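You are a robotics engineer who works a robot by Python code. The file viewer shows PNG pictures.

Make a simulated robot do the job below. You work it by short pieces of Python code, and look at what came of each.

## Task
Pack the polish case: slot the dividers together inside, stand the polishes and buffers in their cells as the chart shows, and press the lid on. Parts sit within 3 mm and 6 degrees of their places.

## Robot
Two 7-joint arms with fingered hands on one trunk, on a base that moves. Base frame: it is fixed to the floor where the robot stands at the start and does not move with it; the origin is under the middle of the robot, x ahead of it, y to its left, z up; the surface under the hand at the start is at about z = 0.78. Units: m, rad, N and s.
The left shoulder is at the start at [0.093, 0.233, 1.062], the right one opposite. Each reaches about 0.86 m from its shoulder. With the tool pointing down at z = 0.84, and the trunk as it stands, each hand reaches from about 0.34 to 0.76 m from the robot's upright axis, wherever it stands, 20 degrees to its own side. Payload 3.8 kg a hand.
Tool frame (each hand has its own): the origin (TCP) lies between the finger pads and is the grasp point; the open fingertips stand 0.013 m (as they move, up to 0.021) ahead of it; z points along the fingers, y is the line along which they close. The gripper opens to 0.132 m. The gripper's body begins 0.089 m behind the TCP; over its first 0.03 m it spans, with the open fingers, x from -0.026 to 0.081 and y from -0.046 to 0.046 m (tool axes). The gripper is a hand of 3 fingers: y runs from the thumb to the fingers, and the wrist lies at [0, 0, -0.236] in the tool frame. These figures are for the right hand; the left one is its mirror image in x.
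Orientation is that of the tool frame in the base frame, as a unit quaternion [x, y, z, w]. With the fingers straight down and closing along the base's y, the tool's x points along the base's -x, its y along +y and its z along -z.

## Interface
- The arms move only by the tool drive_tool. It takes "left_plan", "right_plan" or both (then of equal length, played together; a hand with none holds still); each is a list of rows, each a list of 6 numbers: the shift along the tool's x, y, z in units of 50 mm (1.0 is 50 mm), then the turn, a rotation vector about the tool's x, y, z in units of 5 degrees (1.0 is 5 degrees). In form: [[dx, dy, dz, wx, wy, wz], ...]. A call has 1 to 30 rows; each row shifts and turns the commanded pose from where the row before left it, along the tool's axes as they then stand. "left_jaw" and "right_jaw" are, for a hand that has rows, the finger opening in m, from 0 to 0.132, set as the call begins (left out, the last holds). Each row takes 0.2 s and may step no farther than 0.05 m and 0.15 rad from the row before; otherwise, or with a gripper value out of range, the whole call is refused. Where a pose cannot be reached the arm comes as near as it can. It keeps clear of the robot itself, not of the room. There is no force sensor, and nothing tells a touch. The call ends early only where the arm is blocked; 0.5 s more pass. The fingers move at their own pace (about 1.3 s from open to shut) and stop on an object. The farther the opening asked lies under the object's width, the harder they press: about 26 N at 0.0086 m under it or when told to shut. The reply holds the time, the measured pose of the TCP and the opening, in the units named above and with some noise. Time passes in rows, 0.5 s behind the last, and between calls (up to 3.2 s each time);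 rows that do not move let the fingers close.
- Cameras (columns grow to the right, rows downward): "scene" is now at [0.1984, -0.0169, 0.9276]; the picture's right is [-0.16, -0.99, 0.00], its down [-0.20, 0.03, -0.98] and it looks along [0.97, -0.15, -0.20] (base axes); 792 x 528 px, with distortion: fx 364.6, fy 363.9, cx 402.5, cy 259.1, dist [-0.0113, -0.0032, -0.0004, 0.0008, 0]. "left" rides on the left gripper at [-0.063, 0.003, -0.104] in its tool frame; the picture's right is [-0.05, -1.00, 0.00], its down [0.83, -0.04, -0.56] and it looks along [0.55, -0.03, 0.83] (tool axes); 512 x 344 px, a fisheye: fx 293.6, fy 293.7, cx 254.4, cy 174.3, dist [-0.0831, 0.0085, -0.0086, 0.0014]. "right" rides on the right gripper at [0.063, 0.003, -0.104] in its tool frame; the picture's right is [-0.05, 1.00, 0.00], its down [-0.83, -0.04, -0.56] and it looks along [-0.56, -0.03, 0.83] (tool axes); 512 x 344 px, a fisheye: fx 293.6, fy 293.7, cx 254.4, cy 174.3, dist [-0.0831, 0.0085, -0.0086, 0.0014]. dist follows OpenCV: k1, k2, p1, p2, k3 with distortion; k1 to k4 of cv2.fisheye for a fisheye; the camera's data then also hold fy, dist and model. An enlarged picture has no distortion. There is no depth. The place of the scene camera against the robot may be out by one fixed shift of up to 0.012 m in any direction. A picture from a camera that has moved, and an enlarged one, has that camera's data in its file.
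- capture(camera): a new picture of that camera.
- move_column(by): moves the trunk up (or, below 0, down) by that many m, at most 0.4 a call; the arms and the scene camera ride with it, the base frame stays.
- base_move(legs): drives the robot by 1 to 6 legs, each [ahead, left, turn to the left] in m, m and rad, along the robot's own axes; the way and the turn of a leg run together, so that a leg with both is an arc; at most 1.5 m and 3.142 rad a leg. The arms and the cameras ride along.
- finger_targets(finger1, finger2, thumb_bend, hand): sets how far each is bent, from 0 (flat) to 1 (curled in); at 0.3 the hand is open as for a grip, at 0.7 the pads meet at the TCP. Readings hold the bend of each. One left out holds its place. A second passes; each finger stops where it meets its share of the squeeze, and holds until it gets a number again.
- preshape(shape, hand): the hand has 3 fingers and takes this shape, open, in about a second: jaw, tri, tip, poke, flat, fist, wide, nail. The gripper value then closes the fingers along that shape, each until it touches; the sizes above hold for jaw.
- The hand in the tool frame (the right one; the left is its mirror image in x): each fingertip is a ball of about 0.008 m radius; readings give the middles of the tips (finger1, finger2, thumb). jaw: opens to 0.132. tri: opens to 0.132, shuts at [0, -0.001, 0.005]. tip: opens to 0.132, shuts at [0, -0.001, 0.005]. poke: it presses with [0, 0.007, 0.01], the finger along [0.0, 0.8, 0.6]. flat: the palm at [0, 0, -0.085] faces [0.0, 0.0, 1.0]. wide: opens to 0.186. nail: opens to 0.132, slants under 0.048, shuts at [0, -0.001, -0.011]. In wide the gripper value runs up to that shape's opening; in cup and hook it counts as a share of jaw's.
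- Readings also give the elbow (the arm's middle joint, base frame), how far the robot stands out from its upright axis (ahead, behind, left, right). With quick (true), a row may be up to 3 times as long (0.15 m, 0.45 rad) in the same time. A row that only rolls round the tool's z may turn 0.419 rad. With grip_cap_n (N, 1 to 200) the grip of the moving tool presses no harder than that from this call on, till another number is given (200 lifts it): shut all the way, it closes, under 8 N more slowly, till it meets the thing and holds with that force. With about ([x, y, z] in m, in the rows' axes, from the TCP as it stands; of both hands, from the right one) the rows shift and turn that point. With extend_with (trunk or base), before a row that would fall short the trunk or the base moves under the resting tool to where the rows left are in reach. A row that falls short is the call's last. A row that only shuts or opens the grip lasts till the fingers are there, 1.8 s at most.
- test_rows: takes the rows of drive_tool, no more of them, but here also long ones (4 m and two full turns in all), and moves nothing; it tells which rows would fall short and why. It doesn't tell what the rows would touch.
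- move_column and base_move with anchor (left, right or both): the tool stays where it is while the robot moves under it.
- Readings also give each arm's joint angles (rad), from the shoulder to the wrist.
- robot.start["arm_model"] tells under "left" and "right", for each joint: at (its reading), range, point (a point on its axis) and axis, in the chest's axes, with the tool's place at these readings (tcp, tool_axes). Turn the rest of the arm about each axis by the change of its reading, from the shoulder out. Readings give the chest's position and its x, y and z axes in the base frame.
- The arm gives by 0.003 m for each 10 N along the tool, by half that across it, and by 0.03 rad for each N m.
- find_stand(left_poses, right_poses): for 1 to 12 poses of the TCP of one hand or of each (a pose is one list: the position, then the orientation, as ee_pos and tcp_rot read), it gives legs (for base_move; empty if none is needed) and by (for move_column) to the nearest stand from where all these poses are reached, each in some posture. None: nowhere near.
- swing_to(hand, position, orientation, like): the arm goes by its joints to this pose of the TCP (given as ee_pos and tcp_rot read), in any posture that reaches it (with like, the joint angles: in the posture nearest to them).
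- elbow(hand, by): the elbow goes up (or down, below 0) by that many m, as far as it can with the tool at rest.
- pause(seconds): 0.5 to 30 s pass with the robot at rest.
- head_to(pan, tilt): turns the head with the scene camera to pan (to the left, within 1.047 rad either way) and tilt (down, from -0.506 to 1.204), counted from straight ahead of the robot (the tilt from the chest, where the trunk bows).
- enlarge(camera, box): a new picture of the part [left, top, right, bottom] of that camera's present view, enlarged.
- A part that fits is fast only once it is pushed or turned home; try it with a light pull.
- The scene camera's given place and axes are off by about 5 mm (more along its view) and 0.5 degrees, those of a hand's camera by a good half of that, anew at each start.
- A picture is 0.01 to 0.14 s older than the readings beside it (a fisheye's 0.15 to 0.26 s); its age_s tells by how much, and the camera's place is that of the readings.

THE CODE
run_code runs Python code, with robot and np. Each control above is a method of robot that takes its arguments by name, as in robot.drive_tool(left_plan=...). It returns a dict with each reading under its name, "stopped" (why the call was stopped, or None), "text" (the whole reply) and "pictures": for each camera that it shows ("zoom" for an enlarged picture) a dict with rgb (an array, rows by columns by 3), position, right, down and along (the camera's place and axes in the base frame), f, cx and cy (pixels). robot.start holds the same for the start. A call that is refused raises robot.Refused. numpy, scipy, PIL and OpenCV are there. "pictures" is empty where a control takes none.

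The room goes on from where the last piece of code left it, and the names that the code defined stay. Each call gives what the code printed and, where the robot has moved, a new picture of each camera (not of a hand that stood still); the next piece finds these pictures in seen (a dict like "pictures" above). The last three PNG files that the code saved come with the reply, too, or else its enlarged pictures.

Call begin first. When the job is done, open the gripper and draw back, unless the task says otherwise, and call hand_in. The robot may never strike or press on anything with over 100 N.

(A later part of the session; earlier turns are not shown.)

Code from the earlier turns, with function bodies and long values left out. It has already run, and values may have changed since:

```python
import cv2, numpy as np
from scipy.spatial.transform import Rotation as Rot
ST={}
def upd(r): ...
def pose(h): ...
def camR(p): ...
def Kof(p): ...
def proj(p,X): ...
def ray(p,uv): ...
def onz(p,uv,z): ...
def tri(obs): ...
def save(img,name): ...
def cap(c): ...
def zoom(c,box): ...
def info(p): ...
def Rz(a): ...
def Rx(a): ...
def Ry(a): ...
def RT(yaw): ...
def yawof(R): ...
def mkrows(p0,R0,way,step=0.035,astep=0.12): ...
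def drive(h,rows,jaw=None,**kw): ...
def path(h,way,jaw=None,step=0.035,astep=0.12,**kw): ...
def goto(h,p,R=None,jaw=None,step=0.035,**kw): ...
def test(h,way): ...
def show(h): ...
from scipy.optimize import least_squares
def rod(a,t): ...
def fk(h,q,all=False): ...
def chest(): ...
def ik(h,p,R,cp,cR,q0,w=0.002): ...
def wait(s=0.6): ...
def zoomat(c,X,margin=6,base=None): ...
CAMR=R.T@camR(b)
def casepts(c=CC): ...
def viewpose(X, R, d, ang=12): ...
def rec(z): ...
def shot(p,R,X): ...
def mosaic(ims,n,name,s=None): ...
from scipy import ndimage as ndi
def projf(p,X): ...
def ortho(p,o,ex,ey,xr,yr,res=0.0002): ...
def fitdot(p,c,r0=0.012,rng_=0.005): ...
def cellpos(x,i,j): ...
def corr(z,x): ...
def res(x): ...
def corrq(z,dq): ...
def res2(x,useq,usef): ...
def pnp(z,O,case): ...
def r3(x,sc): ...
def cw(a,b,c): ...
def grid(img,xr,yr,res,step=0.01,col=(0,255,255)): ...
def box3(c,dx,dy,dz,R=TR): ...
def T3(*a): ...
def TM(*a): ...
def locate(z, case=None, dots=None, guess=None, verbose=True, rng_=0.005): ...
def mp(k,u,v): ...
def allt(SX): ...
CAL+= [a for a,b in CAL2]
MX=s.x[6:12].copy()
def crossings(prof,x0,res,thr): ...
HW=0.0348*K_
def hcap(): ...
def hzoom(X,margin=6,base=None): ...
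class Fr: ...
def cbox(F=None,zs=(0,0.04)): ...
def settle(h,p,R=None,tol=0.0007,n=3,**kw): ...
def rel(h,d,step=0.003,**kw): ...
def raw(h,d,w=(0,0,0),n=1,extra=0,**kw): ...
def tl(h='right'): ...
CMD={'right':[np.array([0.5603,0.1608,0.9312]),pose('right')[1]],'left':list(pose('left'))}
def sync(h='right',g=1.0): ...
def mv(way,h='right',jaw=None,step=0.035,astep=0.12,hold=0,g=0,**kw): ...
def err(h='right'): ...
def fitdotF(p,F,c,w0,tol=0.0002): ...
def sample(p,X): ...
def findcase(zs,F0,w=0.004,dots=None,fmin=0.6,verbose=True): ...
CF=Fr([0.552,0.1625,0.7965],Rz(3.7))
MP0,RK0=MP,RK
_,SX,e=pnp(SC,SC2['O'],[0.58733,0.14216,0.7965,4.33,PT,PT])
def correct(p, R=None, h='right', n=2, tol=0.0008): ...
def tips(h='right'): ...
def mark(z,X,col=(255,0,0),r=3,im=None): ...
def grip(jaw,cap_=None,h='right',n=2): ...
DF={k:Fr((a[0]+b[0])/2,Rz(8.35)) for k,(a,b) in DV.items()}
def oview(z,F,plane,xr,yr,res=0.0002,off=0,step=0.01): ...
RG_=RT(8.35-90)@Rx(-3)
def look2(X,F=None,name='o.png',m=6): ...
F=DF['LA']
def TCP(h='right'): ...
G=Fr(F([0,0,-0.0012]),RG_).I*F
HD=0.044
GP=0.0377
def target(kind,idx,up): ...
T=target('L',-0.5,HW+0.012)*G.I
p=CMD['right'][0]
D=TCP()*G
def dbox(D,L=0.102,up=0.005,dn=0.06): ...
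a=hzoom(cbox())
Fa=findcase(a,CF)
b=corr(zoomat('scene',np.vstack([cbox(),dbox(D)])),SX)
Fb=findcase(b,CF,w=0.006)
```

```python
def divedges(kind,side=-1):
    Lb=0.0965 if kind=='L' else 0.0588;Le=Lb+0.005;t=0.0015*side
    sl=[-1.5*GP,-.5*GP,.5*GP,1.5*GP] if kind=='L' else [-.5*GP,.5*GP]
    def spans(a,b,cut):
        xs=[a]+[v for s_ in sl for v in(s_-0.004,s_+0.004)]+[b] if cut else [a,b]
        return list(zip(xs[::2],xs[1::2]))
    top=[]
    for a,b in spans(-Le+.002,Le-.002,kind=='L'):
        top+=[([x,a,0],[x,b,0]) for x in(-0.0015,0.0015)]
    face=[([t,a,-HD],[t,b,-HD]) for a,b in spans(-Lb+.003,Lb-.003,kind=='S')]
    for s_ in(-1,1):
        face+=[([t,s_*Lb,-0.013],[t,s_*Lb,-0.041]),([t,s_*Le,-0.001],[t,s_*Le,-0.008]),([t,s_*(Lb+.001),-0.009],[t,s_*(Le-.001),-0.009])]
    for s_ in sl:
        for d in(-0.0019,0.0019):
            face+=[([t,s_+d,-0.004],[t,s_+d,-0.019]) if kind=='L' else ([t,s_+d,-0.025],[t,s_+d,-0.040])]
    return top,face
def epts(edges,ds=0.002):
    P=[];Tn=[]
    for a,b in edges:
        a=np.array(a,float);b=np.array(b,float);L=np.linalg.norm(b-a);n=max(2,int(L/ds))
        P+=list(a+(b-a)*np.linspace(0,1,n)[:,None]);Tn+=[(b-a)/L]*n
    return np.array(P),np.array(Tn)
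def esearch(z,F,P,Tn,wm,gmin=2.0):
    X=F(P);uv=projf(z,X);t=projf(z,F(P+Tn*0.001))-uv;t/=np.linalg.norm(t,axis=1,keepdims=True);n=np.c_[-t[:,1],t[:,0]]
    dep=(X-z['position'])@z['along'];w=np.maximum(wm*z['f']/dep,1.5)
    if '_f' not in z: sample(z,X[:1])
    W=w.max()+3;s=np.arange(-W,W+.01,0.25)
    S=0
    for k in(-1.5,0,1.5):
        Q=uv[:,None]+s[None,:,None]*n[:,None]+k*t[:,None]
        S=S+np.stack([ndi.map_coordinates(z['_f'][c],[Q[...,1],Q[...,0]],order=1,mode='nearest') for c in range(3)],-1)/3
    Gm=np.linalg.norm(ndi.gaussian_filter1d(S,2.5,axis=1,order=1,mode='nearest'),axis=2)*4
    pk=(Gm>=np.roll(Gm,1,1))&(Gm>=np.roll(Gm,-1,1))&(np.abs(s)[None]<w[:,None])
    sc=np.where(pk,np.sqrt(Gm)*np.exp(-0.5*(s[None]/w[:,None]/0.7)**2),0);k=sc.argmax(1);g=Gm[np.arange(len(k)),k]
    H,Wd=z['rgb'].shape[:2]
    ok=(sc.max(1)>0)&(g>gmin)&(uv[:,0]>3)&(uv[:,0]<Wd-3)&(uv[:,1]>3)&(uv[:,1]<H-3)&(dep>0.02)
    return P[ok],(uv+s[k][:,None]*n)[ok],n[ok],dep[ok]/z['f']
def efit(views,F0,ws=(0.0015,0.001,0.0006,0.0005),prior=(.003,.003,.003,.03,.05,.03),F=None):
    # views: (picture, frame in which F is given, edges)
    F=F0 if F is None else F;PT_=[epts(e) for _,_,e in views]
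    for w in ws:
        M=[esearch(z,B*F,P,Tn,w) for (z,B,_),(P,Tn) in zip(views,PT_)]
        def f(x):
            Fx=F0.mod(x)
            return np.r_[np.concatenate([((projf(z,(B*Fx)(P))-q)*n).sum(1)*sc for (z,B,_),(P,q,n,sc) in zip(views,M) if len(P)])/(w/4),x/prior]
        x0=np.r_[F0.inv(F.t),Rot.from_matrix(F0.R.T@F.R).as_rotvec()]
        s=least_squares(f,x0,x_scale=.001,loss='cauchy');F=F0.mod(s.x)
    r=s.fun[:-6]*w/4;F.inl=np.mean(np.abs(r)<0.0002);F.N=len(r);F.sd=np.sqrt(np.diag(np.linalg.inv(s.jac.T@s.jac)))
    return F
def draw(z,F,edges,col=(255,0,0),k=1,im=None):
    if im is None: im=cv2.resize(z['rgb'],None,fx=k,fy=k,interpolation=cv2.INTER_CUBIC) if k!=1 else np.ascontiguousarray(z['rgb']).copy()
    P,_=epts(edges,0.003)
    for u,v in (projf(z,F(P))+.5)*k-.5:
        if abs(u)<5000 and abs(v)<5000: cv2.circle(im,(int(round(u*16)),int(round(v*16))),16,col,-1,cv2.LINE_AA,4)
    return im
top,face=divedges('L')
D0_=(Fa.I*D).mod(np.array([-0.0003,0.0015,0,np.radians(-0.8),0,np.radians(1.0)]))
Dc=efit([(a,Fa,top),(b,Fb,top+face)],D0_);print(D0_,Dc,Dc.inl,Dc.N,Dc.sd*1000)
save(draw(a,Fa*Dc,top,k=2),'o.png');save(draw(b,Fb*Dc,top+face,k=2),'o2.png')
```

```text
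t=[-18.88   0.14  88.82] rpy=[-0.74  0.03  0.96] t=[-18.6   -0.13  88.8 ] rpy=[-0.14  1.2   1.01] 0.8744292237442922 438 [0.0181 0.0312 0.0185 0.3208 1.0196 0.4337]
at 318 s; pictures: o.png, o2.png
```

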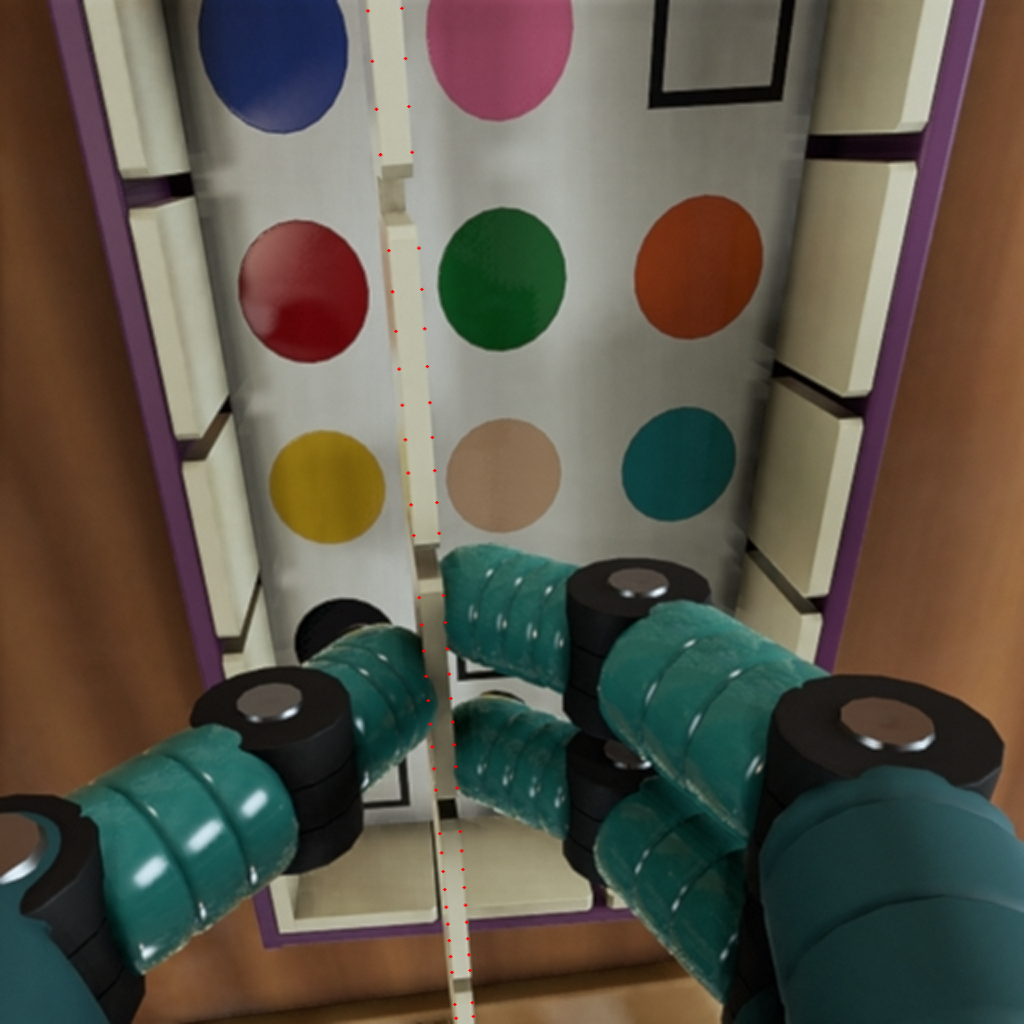

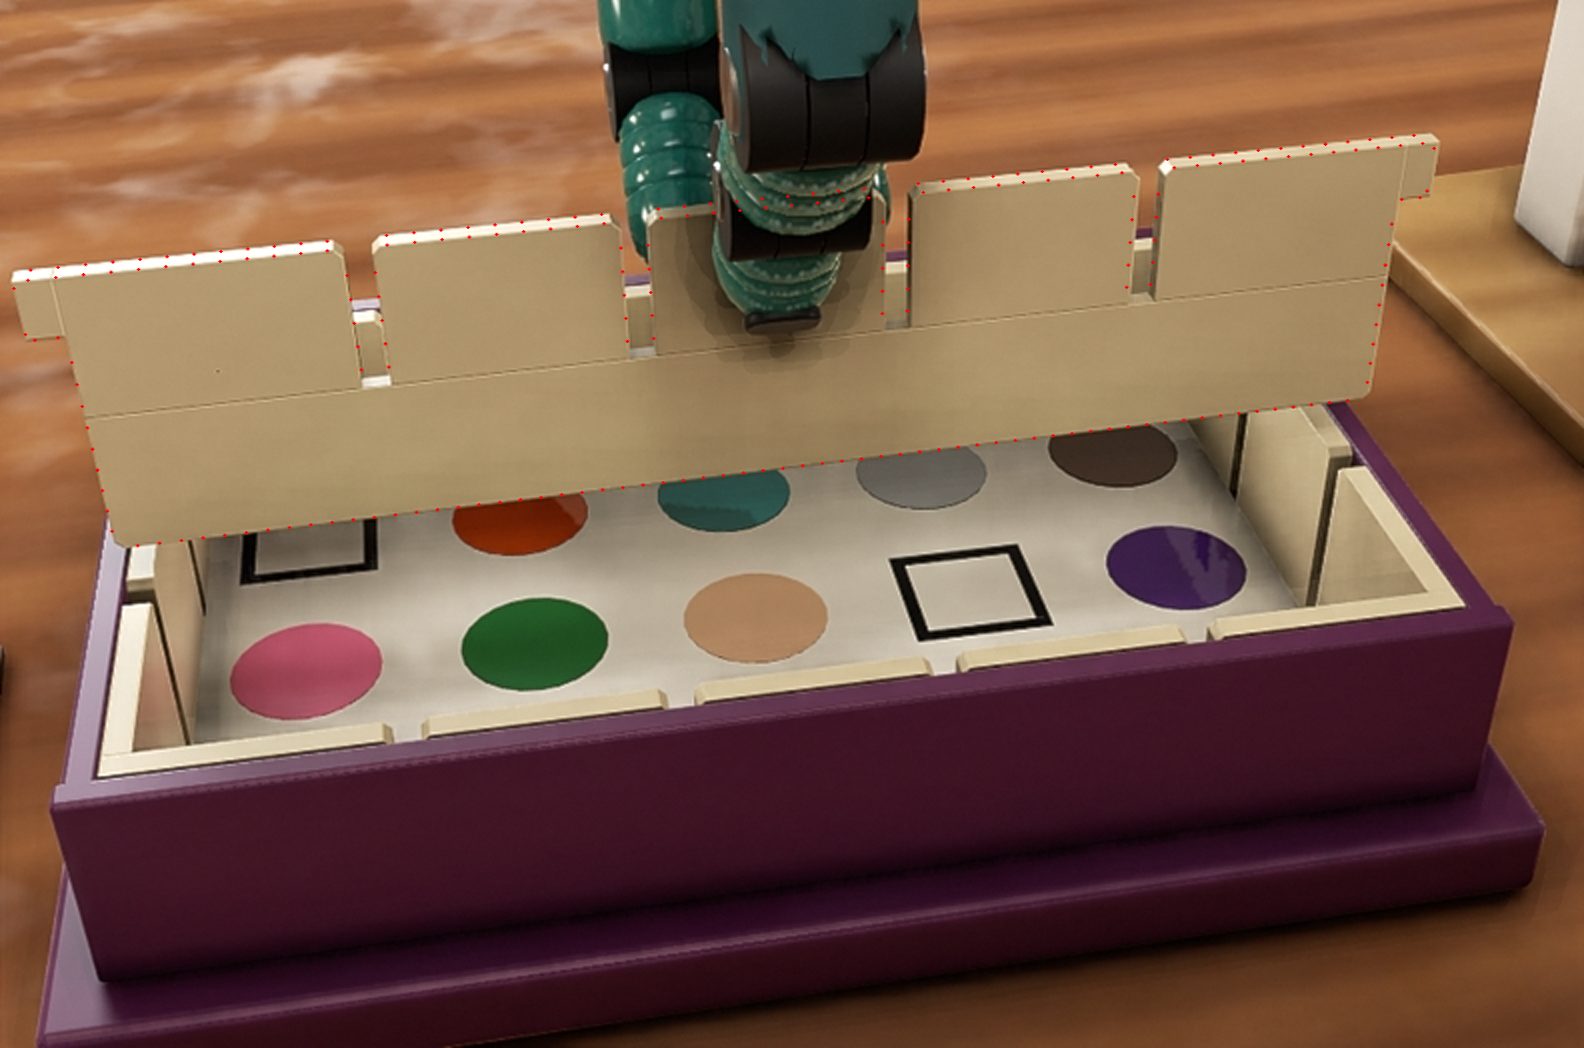

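```python
G=TCP().I*Fa*Dc
def tloc(kind,idx,up):
    return Fr([idx*GP,0,HD+up],np.eye(3)) if kind=='L' else Fr([0,idx*GP,HD+up],Rz(90))
def measure(kind,scene=True,side=-1,fitdiv=True,dots=None):
    global G,CF,a,b,Fa,Fb,Dc
    wait(0.7);D=TCP()*G;L=0.102 if kind=='L' else 0.064
    a=hzoom(cbox());Fa=findcase(a,CF,verbose=False,dots=dots)
    top,face=divedges(kind,side);V=[(a,Fa,top)]
    if scene:
        b=corr(zoomat('scene',np.vstack([cbox(),dbox(D,L)])),SX);Fb=findcase(b,Fa,w=0.004,verbose=False,fmin=0.5)
        if Fb is None: Fb=Fa
        V.append((b,Fb,top+face))
    Dc=Fa.I*D
    if fitdiv:
        D1=efit(V,Dc,ws=(0.001,0.0006,0.0005),prior=(.001,.001,.001,.01,.02,.01));print('  slip',Dc.I*D1,'inl %.2f'%D1.inl);Dc=D1
        G=TCP().I*Fa*Dc
    print('  case',Fa,'n',Fa.n,'e %.2f'%Fa.e,('| scene n %d e %.2f'%(Fb.n,Fb.e)) if scene else '')
    return Dc
def corners(Dc,Tg,kind):
    Lb=0.0965 if kind=='L' else 0.0588
    E=(Tg.I*Dc);c=E([[0,Lb,-HD],[0,-Lb,-HD]])+[0,0,HD];c[:,1]-=[Lb,-Lb]
    print('  err',E,'bottom corners',(c*1000).round(2).tolist());return c
def step_to(Tg,step=0.001,rot=True,**kw):
    W=Fa*Tg*G.I;p,R=pose('right');c=CMD['right']
    R1=W.R@R.T@c[1] if rot else c[1]
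    if not rot:
        bot=np.array([0,0,-HD]);W=Fr(p+(Fa*Tg)(bot)-(TCP()*G)(bot),R)
    mv([(c[0]+W.t-p,R1,step)],**kw)
Tg=tloc('L',-0.5,HW+0.005)
step_to(Tg);corners(measure('L'),Tg,'L')
Tg=tloc('L',-0.5,HW+0.003)
step_to(Tg);corners(measure('L'),Tg,'L')
save(draw(b,Fb*Dc,top+face),'o.png')
```

```text
slip t=[ 0.3  -1.14  0.74] rpy=[ 0.07 -0.38 -0.11] inl 0.81
  case t=[552.44 163.43 796.74] rpy=[-0.01 -0.08  3.71] n 7 e 0.08 | scene n 8 e 0.05
  err t=[-0.04 -0.01  2.05] rpy=[ 0.24 -0.19  0.01] bottom corners [[0.1, 0.17, 2.45], [0.12, 0.17, 1.65]]
  slip t=[ 0.85  0.94 -0.77] rpy=[-0.04  0.35 -0.05] inl 0.83
  case t=[552.36 163.35 796.27] rpy=[-0.02 -0.09  3.71] n 8 e 0.09 | scene n 4 e 0.04
  err t=[ 0.01 -0.36  0.27] rpy=[ 0.22  0.16 -0.05] bottom corners [[-0.03, -0.2, 0.63], [-0.19, -0.19, -0.09]]
at 323 s; pictures: scene, right, o.png
```

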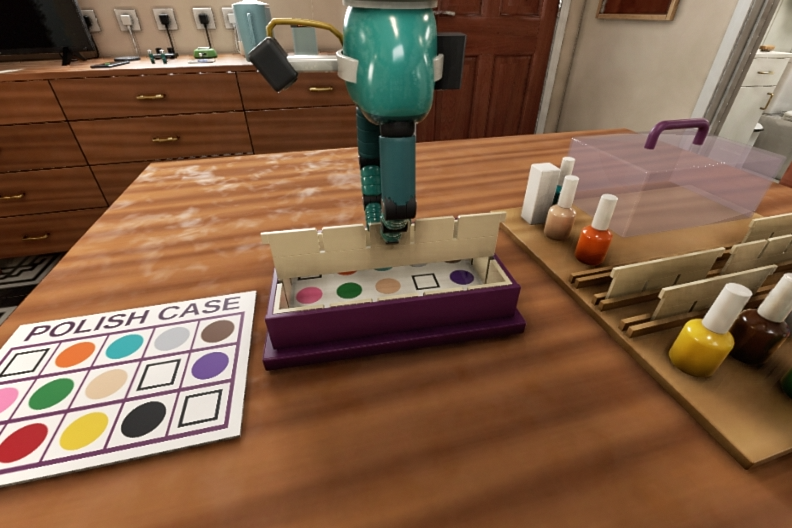

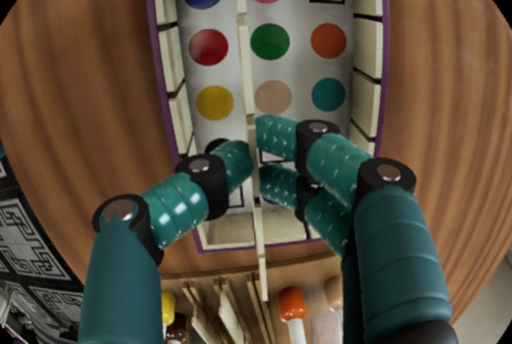

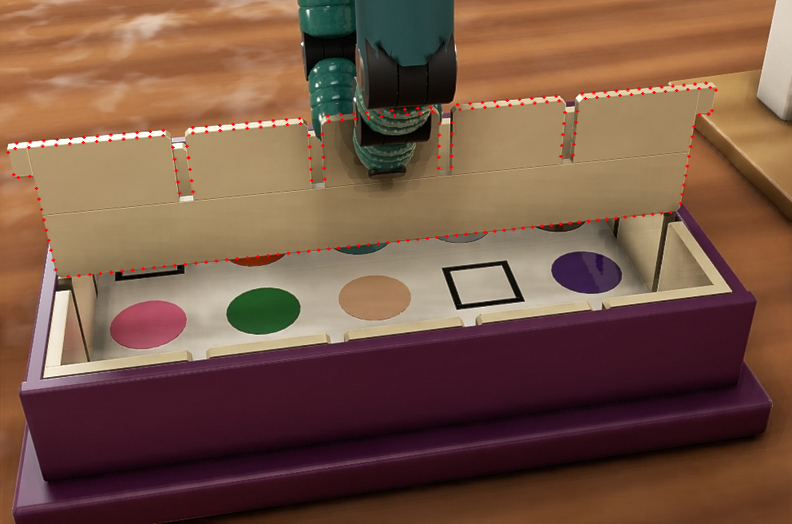

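```python
print(np.array([Fr(*z['tcp']).inv(z['position'])*1000 for z in CAL+MP0 if 'tcp' in z]).round(1).T)
print(TCP().inv(a['position'])*1000)
Tg=tloc('L',-0.5,HW-0.005)
step_to(Tg,rot=False);corners(measure('L'),Tg,'L');print(err(),ST['right_fingertips'])
save(draw(b,Fb*Dc,top+face),'o.png')
```

```text
[[  63.2   62.2   61.6   61.3   62.1   61.8   62.2   62.5   61.7   64.2   61.9   63.4   62.8   62.7   62.2   62.9   61.3   63.6   63.3   62.7   61.6
    61.5   63. ]
 [   3.     3.7    5.3    4.     4.     5.2    3.3    2.     2.5    2.2    2.9    2.6    3.8    4.6    3.5    2.6    2.5    3.1    2.8    3.5    4.3
     4.     4.6]
 [-104.4 -104.3 -103.2 -103.6 -103.2 -103.3 -104.5 -103.4 -102.5 -103.4 -102.5 -103.5 -104.8 -103.8 -102.2 -103.9 -104.9 -102.  -103.9 -103.4 -102.7
  -105.  -102.7]]
[  63.0793    4.8445 -100.119 ]
  slip t=[-0.37 -0.35 -0.17] rpy=[0.33 0.67 0.27] inl 0.84
  case t=[551.93 163.84 795.64] rpy=[ 0.01 -0.1   3.74] n 8 e 0.09 | scene n 4 e 0.05
  err t=[ 1.53  0.13 -1.58] rpy=[0.51 0.84 0.2 ] bottom corners [[0.56, 0.52, -0.72], [1.2, 0.53, -2.43]]
[ 0.72  0.5  -1.01  0.47 -0.04  0.08] [[0.0127, 0.0058, 0.0046], [-0.012, 0.0071, 0.0046], [-0.0002, -0.0084, 0.0042]]
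at 325 s; pictures: scene, right, o.png
```

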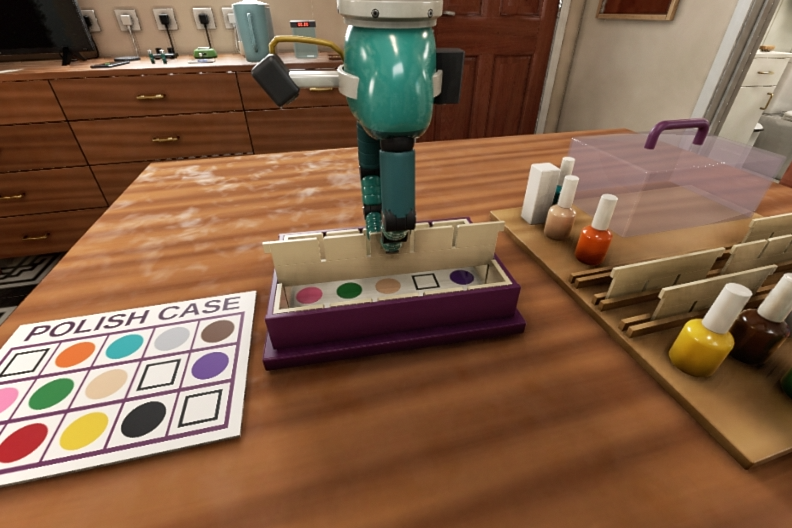

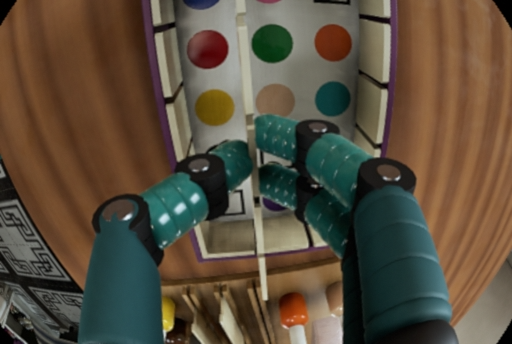

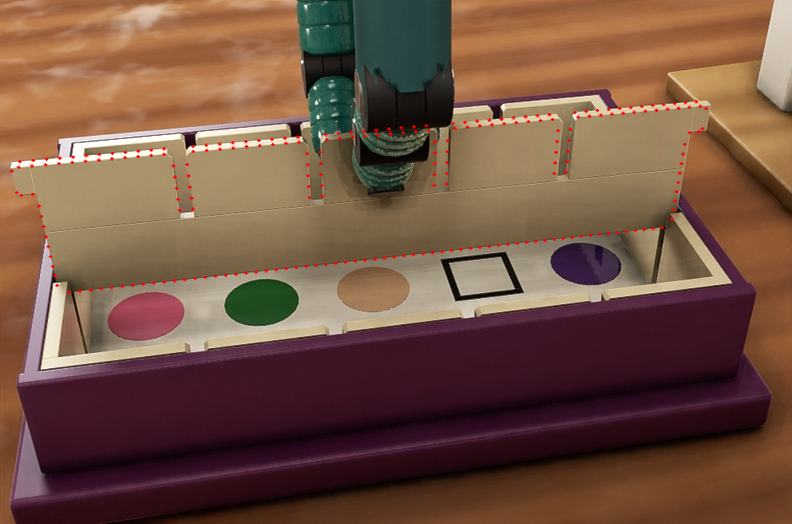

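```python
def CAM(z): return Fr(z['position'],camR(z))
GC=CAM(a).I*Fa*Dc
def measure(kind,scene=True,side=-1,fitdiv=True,dots=None,ws=(0.001,0.0006,0.0005)):
    global GC,CF,a,b,Fa,Fb,Dc,top,face
    wait(0.7);L=0.102 if kind=='L' else 0.064
    a=hzoom(cbox());Fa=findcase(a,CF,verbose=False,dots=dots);D=CAM(a)*GC
    top,face=divedges(kind,side);V=[(a,Fa,top)]
    if scene:
        b=corr(zoomat('scene',np.vstack([cbox(),dbox(D,L)])),SX);Fb=findcase(b,Fa,w=0.004,verbose=False,fmin=0.5)
        if Fb is None: Fb=Fa;scene=False
        else: V.append((b,Fb,top+face))
    Dc=Fa.I*D
    if fitdiv:
        D1=efit(V,Dc,ws=ws,prior=(.001,.001,.001,.01,.02,.01));print('  slip',Dc.I*D1,'inl %.2f'%D1.inl);Dc=D1
        GC=CAM(a).I*Fa*Dc
    print('  case',Fa,'n',Fa.n,'e %.2f'%Fa.e,('| scene n %d e %.2f'%(Fb.n,Fb.e)) if scene else '')
    return Dc
def step_to(Tg,step=0.001,rot=True,ref=(0,0,-0.044),gain=1.0,**kw):
    # move so that the held thing goes from Fa*Dc to Fa*Tg
    cur=Fa*Dc;want=Fa*Tg;p,R=pose('right');c=CMD['right']
    if rot:
        M=want*cur.I;d=M(p)-p;R1=M.R@c[1]
    else:
        d=want(ref)-cur(ref);R1=c[1]
    d[:2]*=gain
    mv([(c[0]+d,R1,step)],**kw)
for up in(0.016,0.004):
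    Tg=tloc('L',-0.5,up)
    step_to(Tg,step=0.0015,rot=False,ref=(0,0,-0.02));corners(measure('L'),Tg,'L');print(err(),ST['right_fingertips'])
save(draw(b,Fb*Dc,top+face),'o.png')
```

```text
slip t=[-0.49 -0.25  0.21] rpy=[ 0.44 -1.63  0.47] inl 0.80
  case t=[550.99 162.78 797.68] rpy=[ 0.   -0.05  3.71] n 8 e 0.10 | scene n 4 e 0.09
  err t=[-0.25  0.45  1.17] rpy=[ 0.94 -0.82  0.64] bottom corners [[-0.72, 1.15, 2.76], [1.47, 1.19, -0.39]]
[-0.49  1.69  1.98  0.47 -0.04  0.08] [[0.0127, 0.0058, 0.0046], [-0.012, 0.0071, 0.0046], [-0.0002, -0.0084, 0.0042]]
FEW DOTS 0
  slip t=[-0.2  -0.   -0.22] rpy=[0.03 0.01 0.01] inl 0.34
  case t=[550.92 162.15 795.83] rpy=[-0.06 -0.03  3.76] n 9 e 0.09 
  err t=[-0.34 -0.55 -1.39] rpy=[ 0.93 -0.87  0.66] bottom corners [[-0.83, 0.16, 0.19], [1.45, 0.2, -2.95]]
[ 0.18 -0.73 -0.34  0.47 -0.04  0.08] [[0.0127, 0.0058, 0.0046], [-0.012, 0.0071, 0.0046], [-0.0002, -0.0084, 0.0042]]
at 331 s; pictures: scene, right, o.png
```

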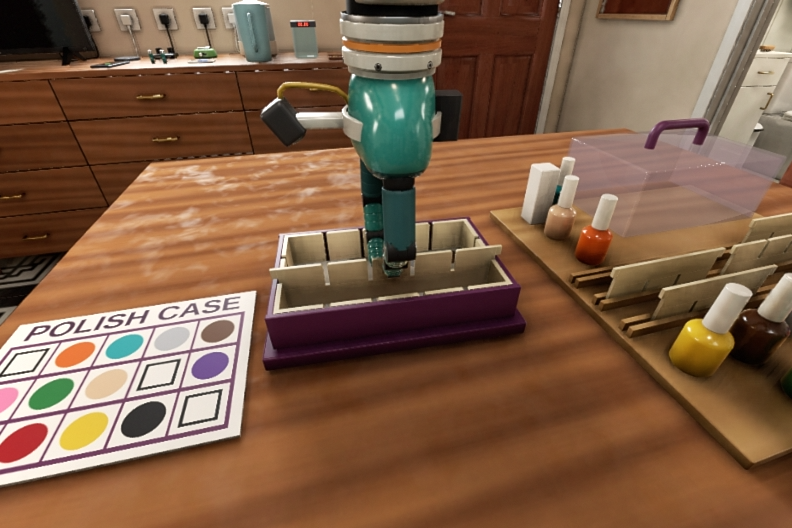

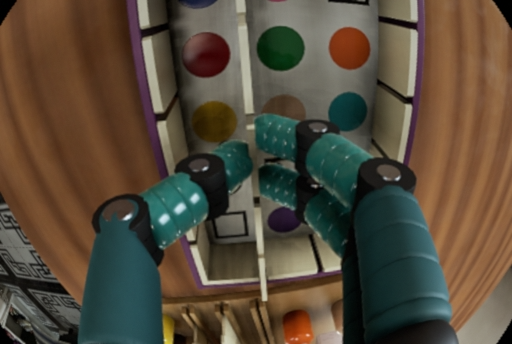

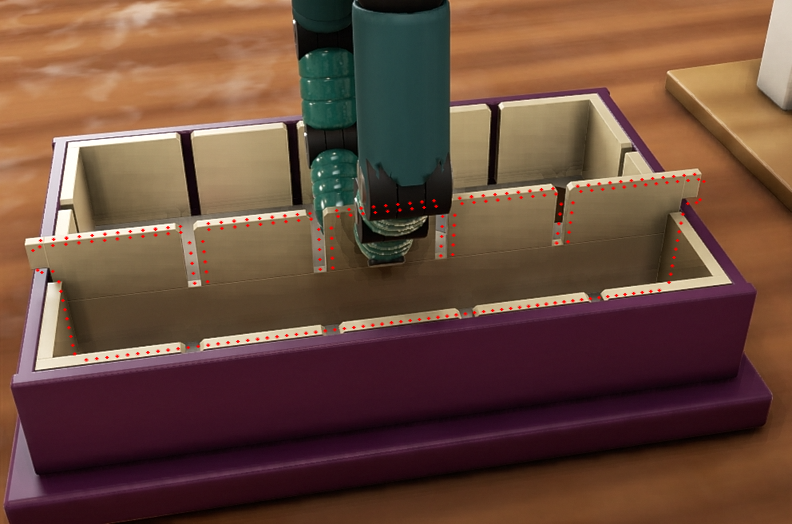

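```python
def up(dz,step=0.01,**kw):
    c=CMD['right'];return mv([(c[0]+[0,0,dz],c[1],step)],**kw)
up(-0.002,0.001);grip(0.014,n=3);up(0.02,0.005);up(0.04);wait()
def casedges():
    E=[]
    for s_ in(-1,1):
        for j in range(-2,3): E.append(([s_*0.0595,(j-0.4)*GP,HW],[s_*0.0595,(j+0.4)*GP,HW]))
        for i in range(-1,2): E.append(([(i-0.4)*GP,s_*0.09745,HW],[(i+0.4)*GP,s_*0.09745,HW]))
    return E
a=hzoom(cbox());Fa=findcase(a,CF)
b=corr(zoomat('scene',cbox()),SX)
Fb=efit([(b,Fr([0,0,0],np.eye(3)),casedges())],Fa,ws=(0.002,0.001,0.0006),prior=(.002,.002,.002,.002,.002,.003));print(Fb,Fb.inl)
save(draw(b,Fb,casedges(),im=draw(b,Fb*tloc('L',-.5,0),top+face,k=2),k=2,col=(0,255,0)),'o.png')
```

```text
gap 0.014 [[0.0117, 0.0145, 0.0056], [-0.0115, 0.0151, 0.0048], [-0.0004, -0.0156, 0.0043]]
case n=8 e=0.07px t=[552.63 163.15 796.7 ] rpy=[0.01 0.06 3.79]
t=[552.22 164.22 796.18] rpy=[-0.09 -0.02  3.58] 0.9533898305084746
at 336 s; pictures: scene, right, o.png
```

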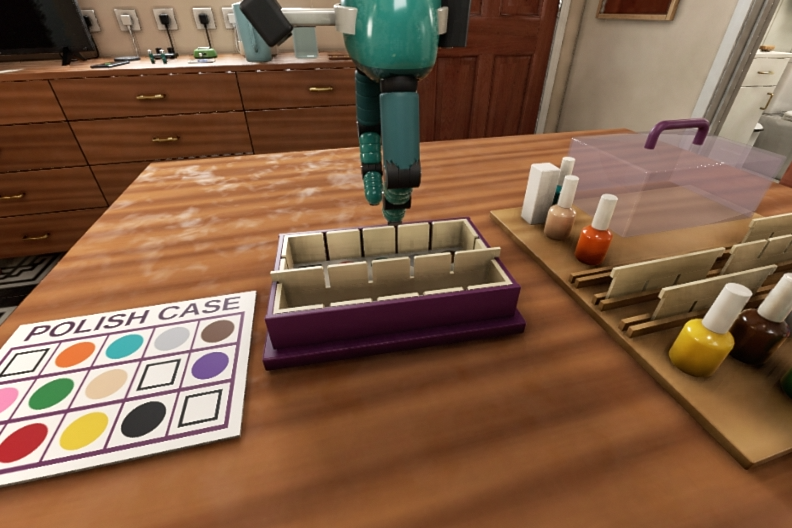

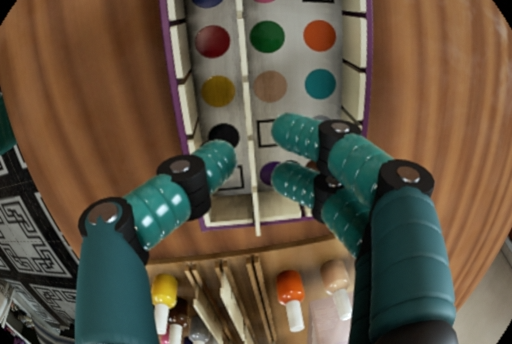

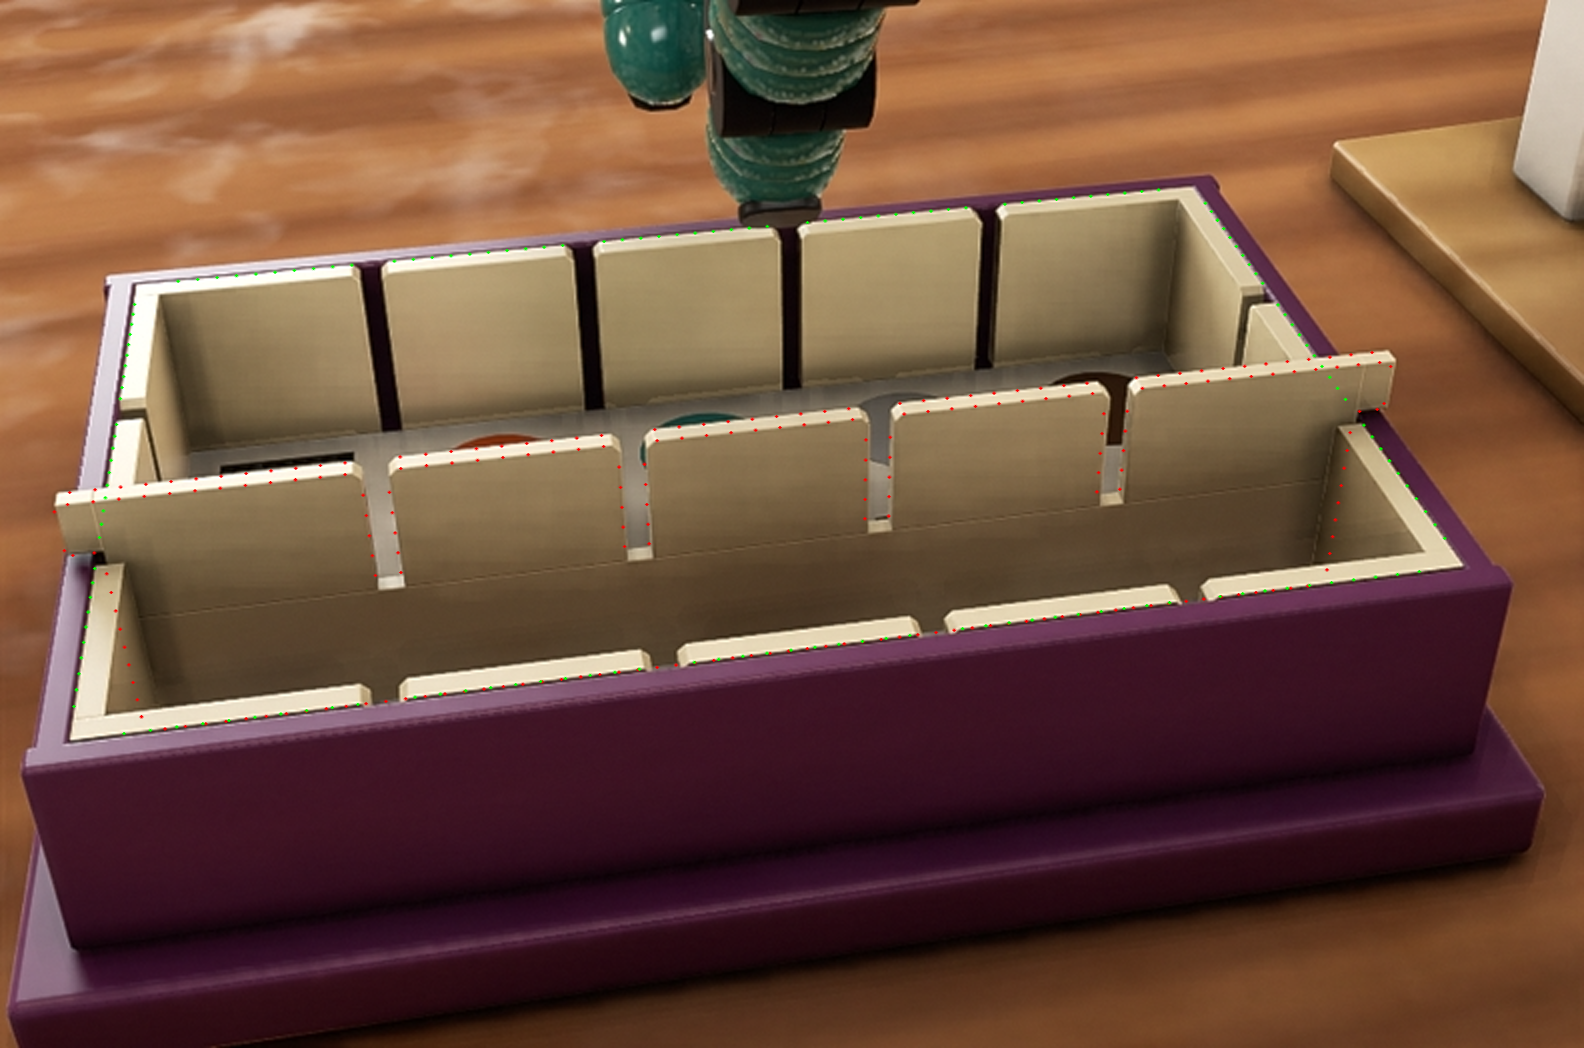

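```python
CF=Fr([0.552,0.1635,0.7965],Rz(3.72))
I_=Fr([0,0,0],np.eye(3))
def transit(p,R,zs=0.95,jaw=None,step=0.03,last=0.015):
    c=CMD['right'];p=np.array(p,float)
    way=[]
    if c[0][2]<zs-1e-4: way.append(([c[0][0],c[0][1],zs],c[1],0.02))
    way+=[([p[0],p[1],max(zs,p[2])],R,step)]
    if p[2]<zs: way.append((p,R,last))
    mv(way,jaw=jaw)
def fit_rack(name,w=(0.002,0.001,0.0006)):
    F=DF[name];top,face=divedges(name[0]);wait(0.7)
    a=hzoom(F([[0,.07,0],[0,-.07,0],[0.02,0,0],[-0.02,0,0]]))
    F1=efit([(a,I_,top)],F,ws=w,prior=(.003,1e-5,1e-5,1e-5,1e-5,.005));print(name,'shift',F.I*F1,'inl %.2f'%F1.inl)
    return a,F1
def approach_div(name,s=0,tilt=-4.5,depth=0.0045,jaw=0.013):
    global RG_,PG
    F=DF[name];RG_=RT(8.35-90)@Rx(tilt)
    transit(F([0,s,0.035]),RG_,jaw=jaw);wait();correct(F([0,s,0.035]),RG_)
    a,F1=fit_rack(name);DF[name]=F=F1
    o=oview(a,F,'top',(-.115,.115),(-.015,.015))
    mv([(F([0,s,0.013]),RG_,0.005)]);a,F1=fit_rack(name,(0.0015,0.001,0.0006));DF[name]=F=F1
    print('tips',(F.inv(tips())*1000).round(1).tolist())
    return o
o=approach_div('LB');save(o,'o2.png');a,b=look2(box3(DF['LB'].t,0.05,0.04,0.02))
```

```text
LB shift t=[-0.15  0.    0.  ] rpy=[-0.   -0.   -0.14] inl 0.99
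LB shift t=[0.27 0.   0.  ] rpy=[-0.   -0.   -0.05] inl 0.79
tips [[15.1, 12.2, 9.4], [17.1, -11.5, 9.5], [-13.5, -0.5, 7.4]]
at 347 s; pictures: scene, right, o2.png, o.png
```

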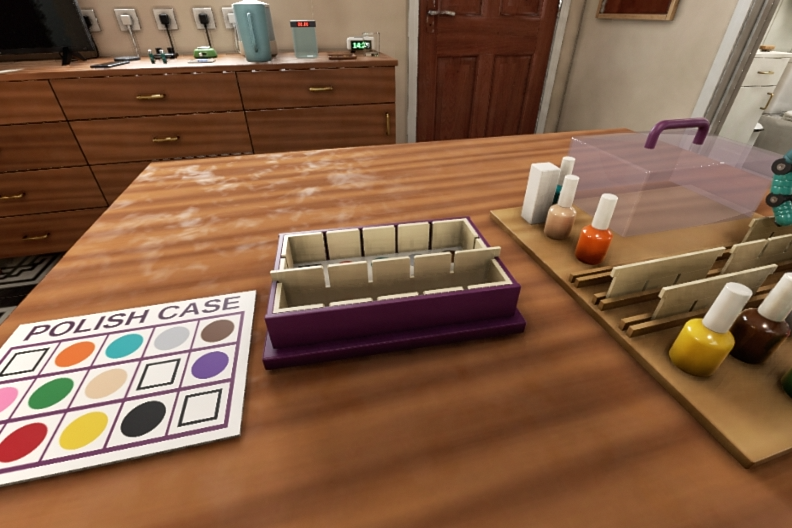

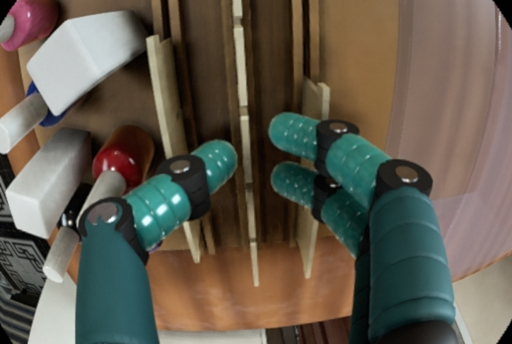

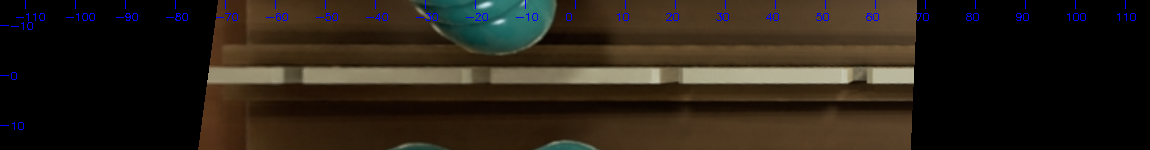

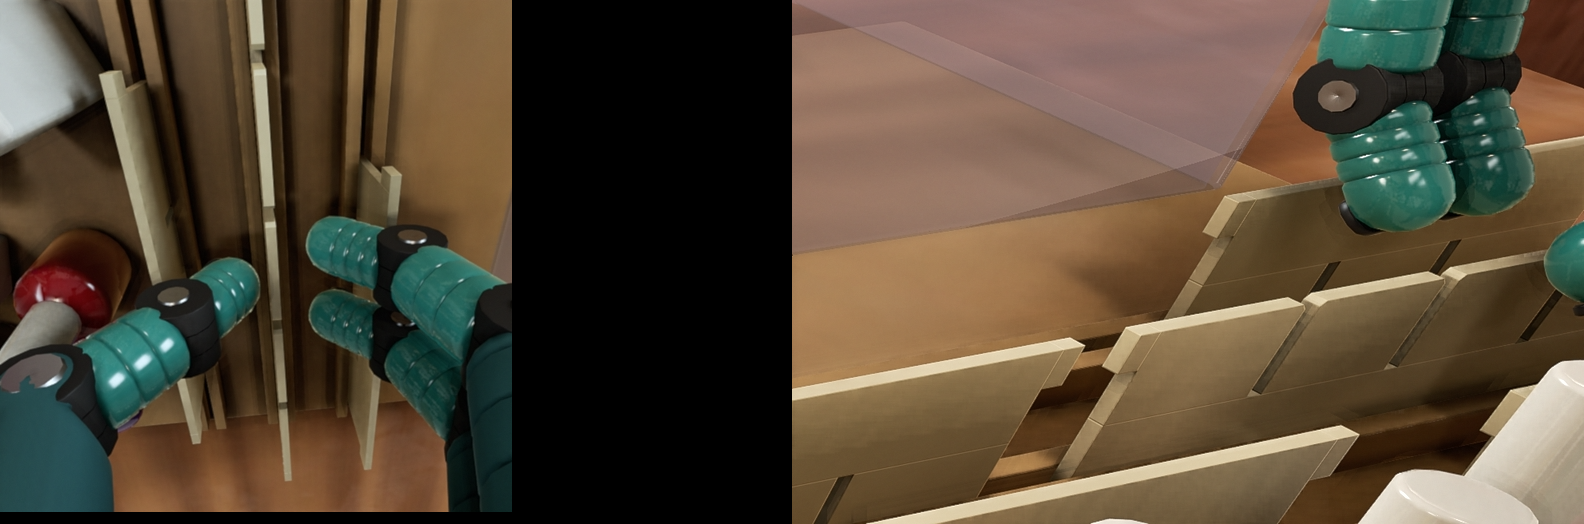

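```python
CT=Fr([0.063,0.003,-0.104],CAMR).mod(MX)
def TT(a): return CAM(a)*CT.I
print('LA in tool',CT*GC)
def finish_pick(name,s=0,depth=0.0045,capn=15,lift=0.03):
    global GC,a
    for dz in(0.005,0.0):
        a,F=fit_rack(name,(0.0015,0.001,0.0006));DF[name]=F
        want=F([0.0005,s,-depth+0.0043+dz]);d=want-TT(a).t;print('d',(d*1000).round(1))
        c=CMD['right'];mv([(c[0]+d*[1,1,0],c[1],0.001),(c[0]+d,c[1],0.0015)])
    a,F=fit_rack(name,(0.0015,0.001,0.0006));DF[name]=F;print('tcp in divider',(F.inv(TT(a).t)*1000).round(1))
    grip(0.0,capn,n=4);wait(0.5);a=hzoom(F([[0,.07,0],[0,-.07,0],[0.02,0,0],[-0.02,0,0]]))
    top,_=divedges(name[0]);F=efit([(a,I_,top)],F,ws=(0.002,0.001,0.0006),prior=(.003,1e-5,1e-5,1e-5,1e-5,.02))
    GC=CAM(a).I*F;print('in tool',CT*GC)
    up(0.012,0.002);up(lift-0.012,0.006);wait()
upd(robot.head_to(pan=-0.6,tilt=0.55))
finish_pick('LB');a,b=look2(box3(DF['LB'].t+[0,0,0.01],0.03,0.105,0.03))
```

```text
LA in tool t=[ 0.26 -0.04 -1.16] rpy=[-179.36   -3.42   88.33]
LB shift t=[-0.06 -0.    0.  ] rpy=[-0. -0. -0.] inl 0.75
d [-2.3 -0.  -7.4]
LB shift t=[-0.64  0.    0.  ] rpy=[ 0.   -0.   -0.05] inl 0.99
d [ 1.2 -0.7 -3.5]
LB shift t=[0.44 0.   0.  ] rpy=[-0.   -0.    0.07] inl 1.00
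tcp in divider [0.4 1.  0.2]
gap 0.0 [[0.0118, 0.0059, 0.006], [-0.0117, 0.0063, 0.0052], [-0.0001, -0.009, 0.0036]]
in tool t=[-0.47  1.78 -0.51] rpy=[179.9   -4.98  90.17]
at 359 s; pictures: scene, right, o.png
```

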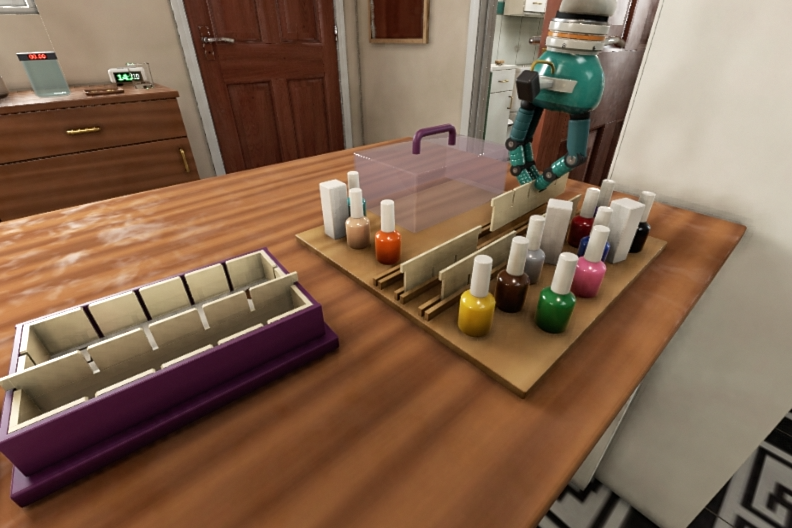

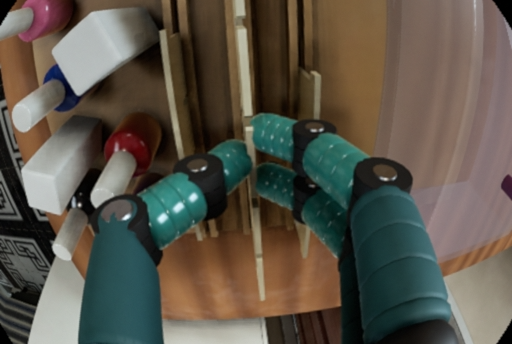

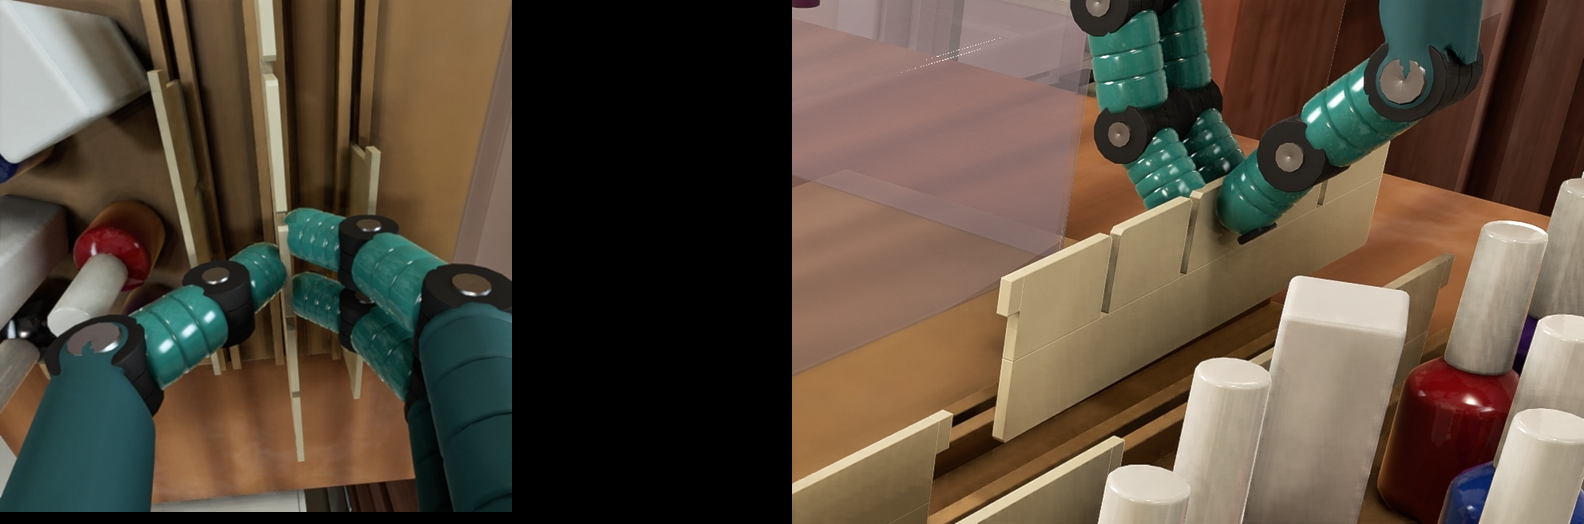

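```python
def scene_case(b,F0):
    F=efit([(b,I_,casedges())],F0,ws=(0.002,0.001,0.0006),prior=(.002,.002,.002,.0015,.0015,.003));F.n=F.N;F.e=F.inl;return F
def measure(kind,scene=True,side=-1,fitdiv=True,dots=None,ws=(0.001,0.0006,0.0005),multi=False):
    global GC,CF,a,b,Fa,Fb,Dc,top,face
    wait(0.7);L=0.102 if kind=='L' else 0.064
    a=hzoom(cbox());Fa=findcase(a,CF,verbose=False,dots=dots);D=CAM(a)*GC
    top,face=divedges(kind,side);V=[(a,Fa,top)]
    if scene:
        b=corr(zoomat('scene',np.vstack([cbox(),dbox(D,L)])),SX);Fb=scene_case(b,Fa);V.append((b,Fb,top+face))
    Dc=Fa.I*D
    if fitdiv:
        if multi:
            c=[efit(V,Dc.mod(np.array([dx,0,0,0,ry,0])),ws=(0.002,0.0012,0.0008,0.0005)) for dx in(-0.002,0,0.002) for ry in(-0.04,0,0.04)]
            print([round(x.inl,2) for x in c]);D1=max(c,key=lambda x:x.inl)
        else: D1=efit(V,Dc,ws=ws,prior=(.001,.001,.001,.01,.02,.01))
        print('  slip',Dc.I*D1,'inl %.2f'%D1.inl);Dc=D1
        GC=CAM(a).I*Fa*Dc
    print('  case',Fa,'n',Fa.n,'e %.2f'%Fa.e,('| scene',Fb,'inl %.2f'%(Fb.e)) if scene else '')
    return Dc
g=CT*GC;g.t[1]=-0.0008;GC=CT.I*g
T=CF*tloc('L',0.5,HW+0.016)*g.I
transit(T.t,T.R,zs=0.94,step=0.025,last=0.008);upd(robot.head_to(pan=-0.12,tilt=0.6));correct(T.t,T.R)
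Tg=tloc('L',0.5,HW+0.016);corners(measure('L',multi=True),Tg,'L');print(CT*GC)
mosaic([draw(a,Fa*Dc,top),draw(b,Fb*Dc,top+face)],2,'o.png')
```

```text
[np.float64(0.8), np.float64(0.77), np.float64(0.73), np.float64(0.84), np.float64(0.83), np.float64(0.84), np.float64(0.58), np.float64(0.72), np.float64(0.72)]
  slip t=[-0.3  -0.25  0.27] rpy=[-0.13  0.67  1.75] inl 0.84
  case t=[551.7  163.24 796.15] rpy=[-0.01  0.    3.62] n 7 e 0.10 ('| scene', t=[552.78 164.28 796.2 ] rpy=[-0.03 -0.39  3.61], 'inl 0.93')
  err t=[0.67 1.1  0.21] rpy=[-0.09  0.45  1.69] bottom corners [[-2.51, 0.98, 0.06], [3.17, 1.06, 0.36]]
t=[-0.72 -1.07 -0.8 ] rpy=[179.93  -5.66  88.42]
at 370 s; pictures: scene, right, o.png
```

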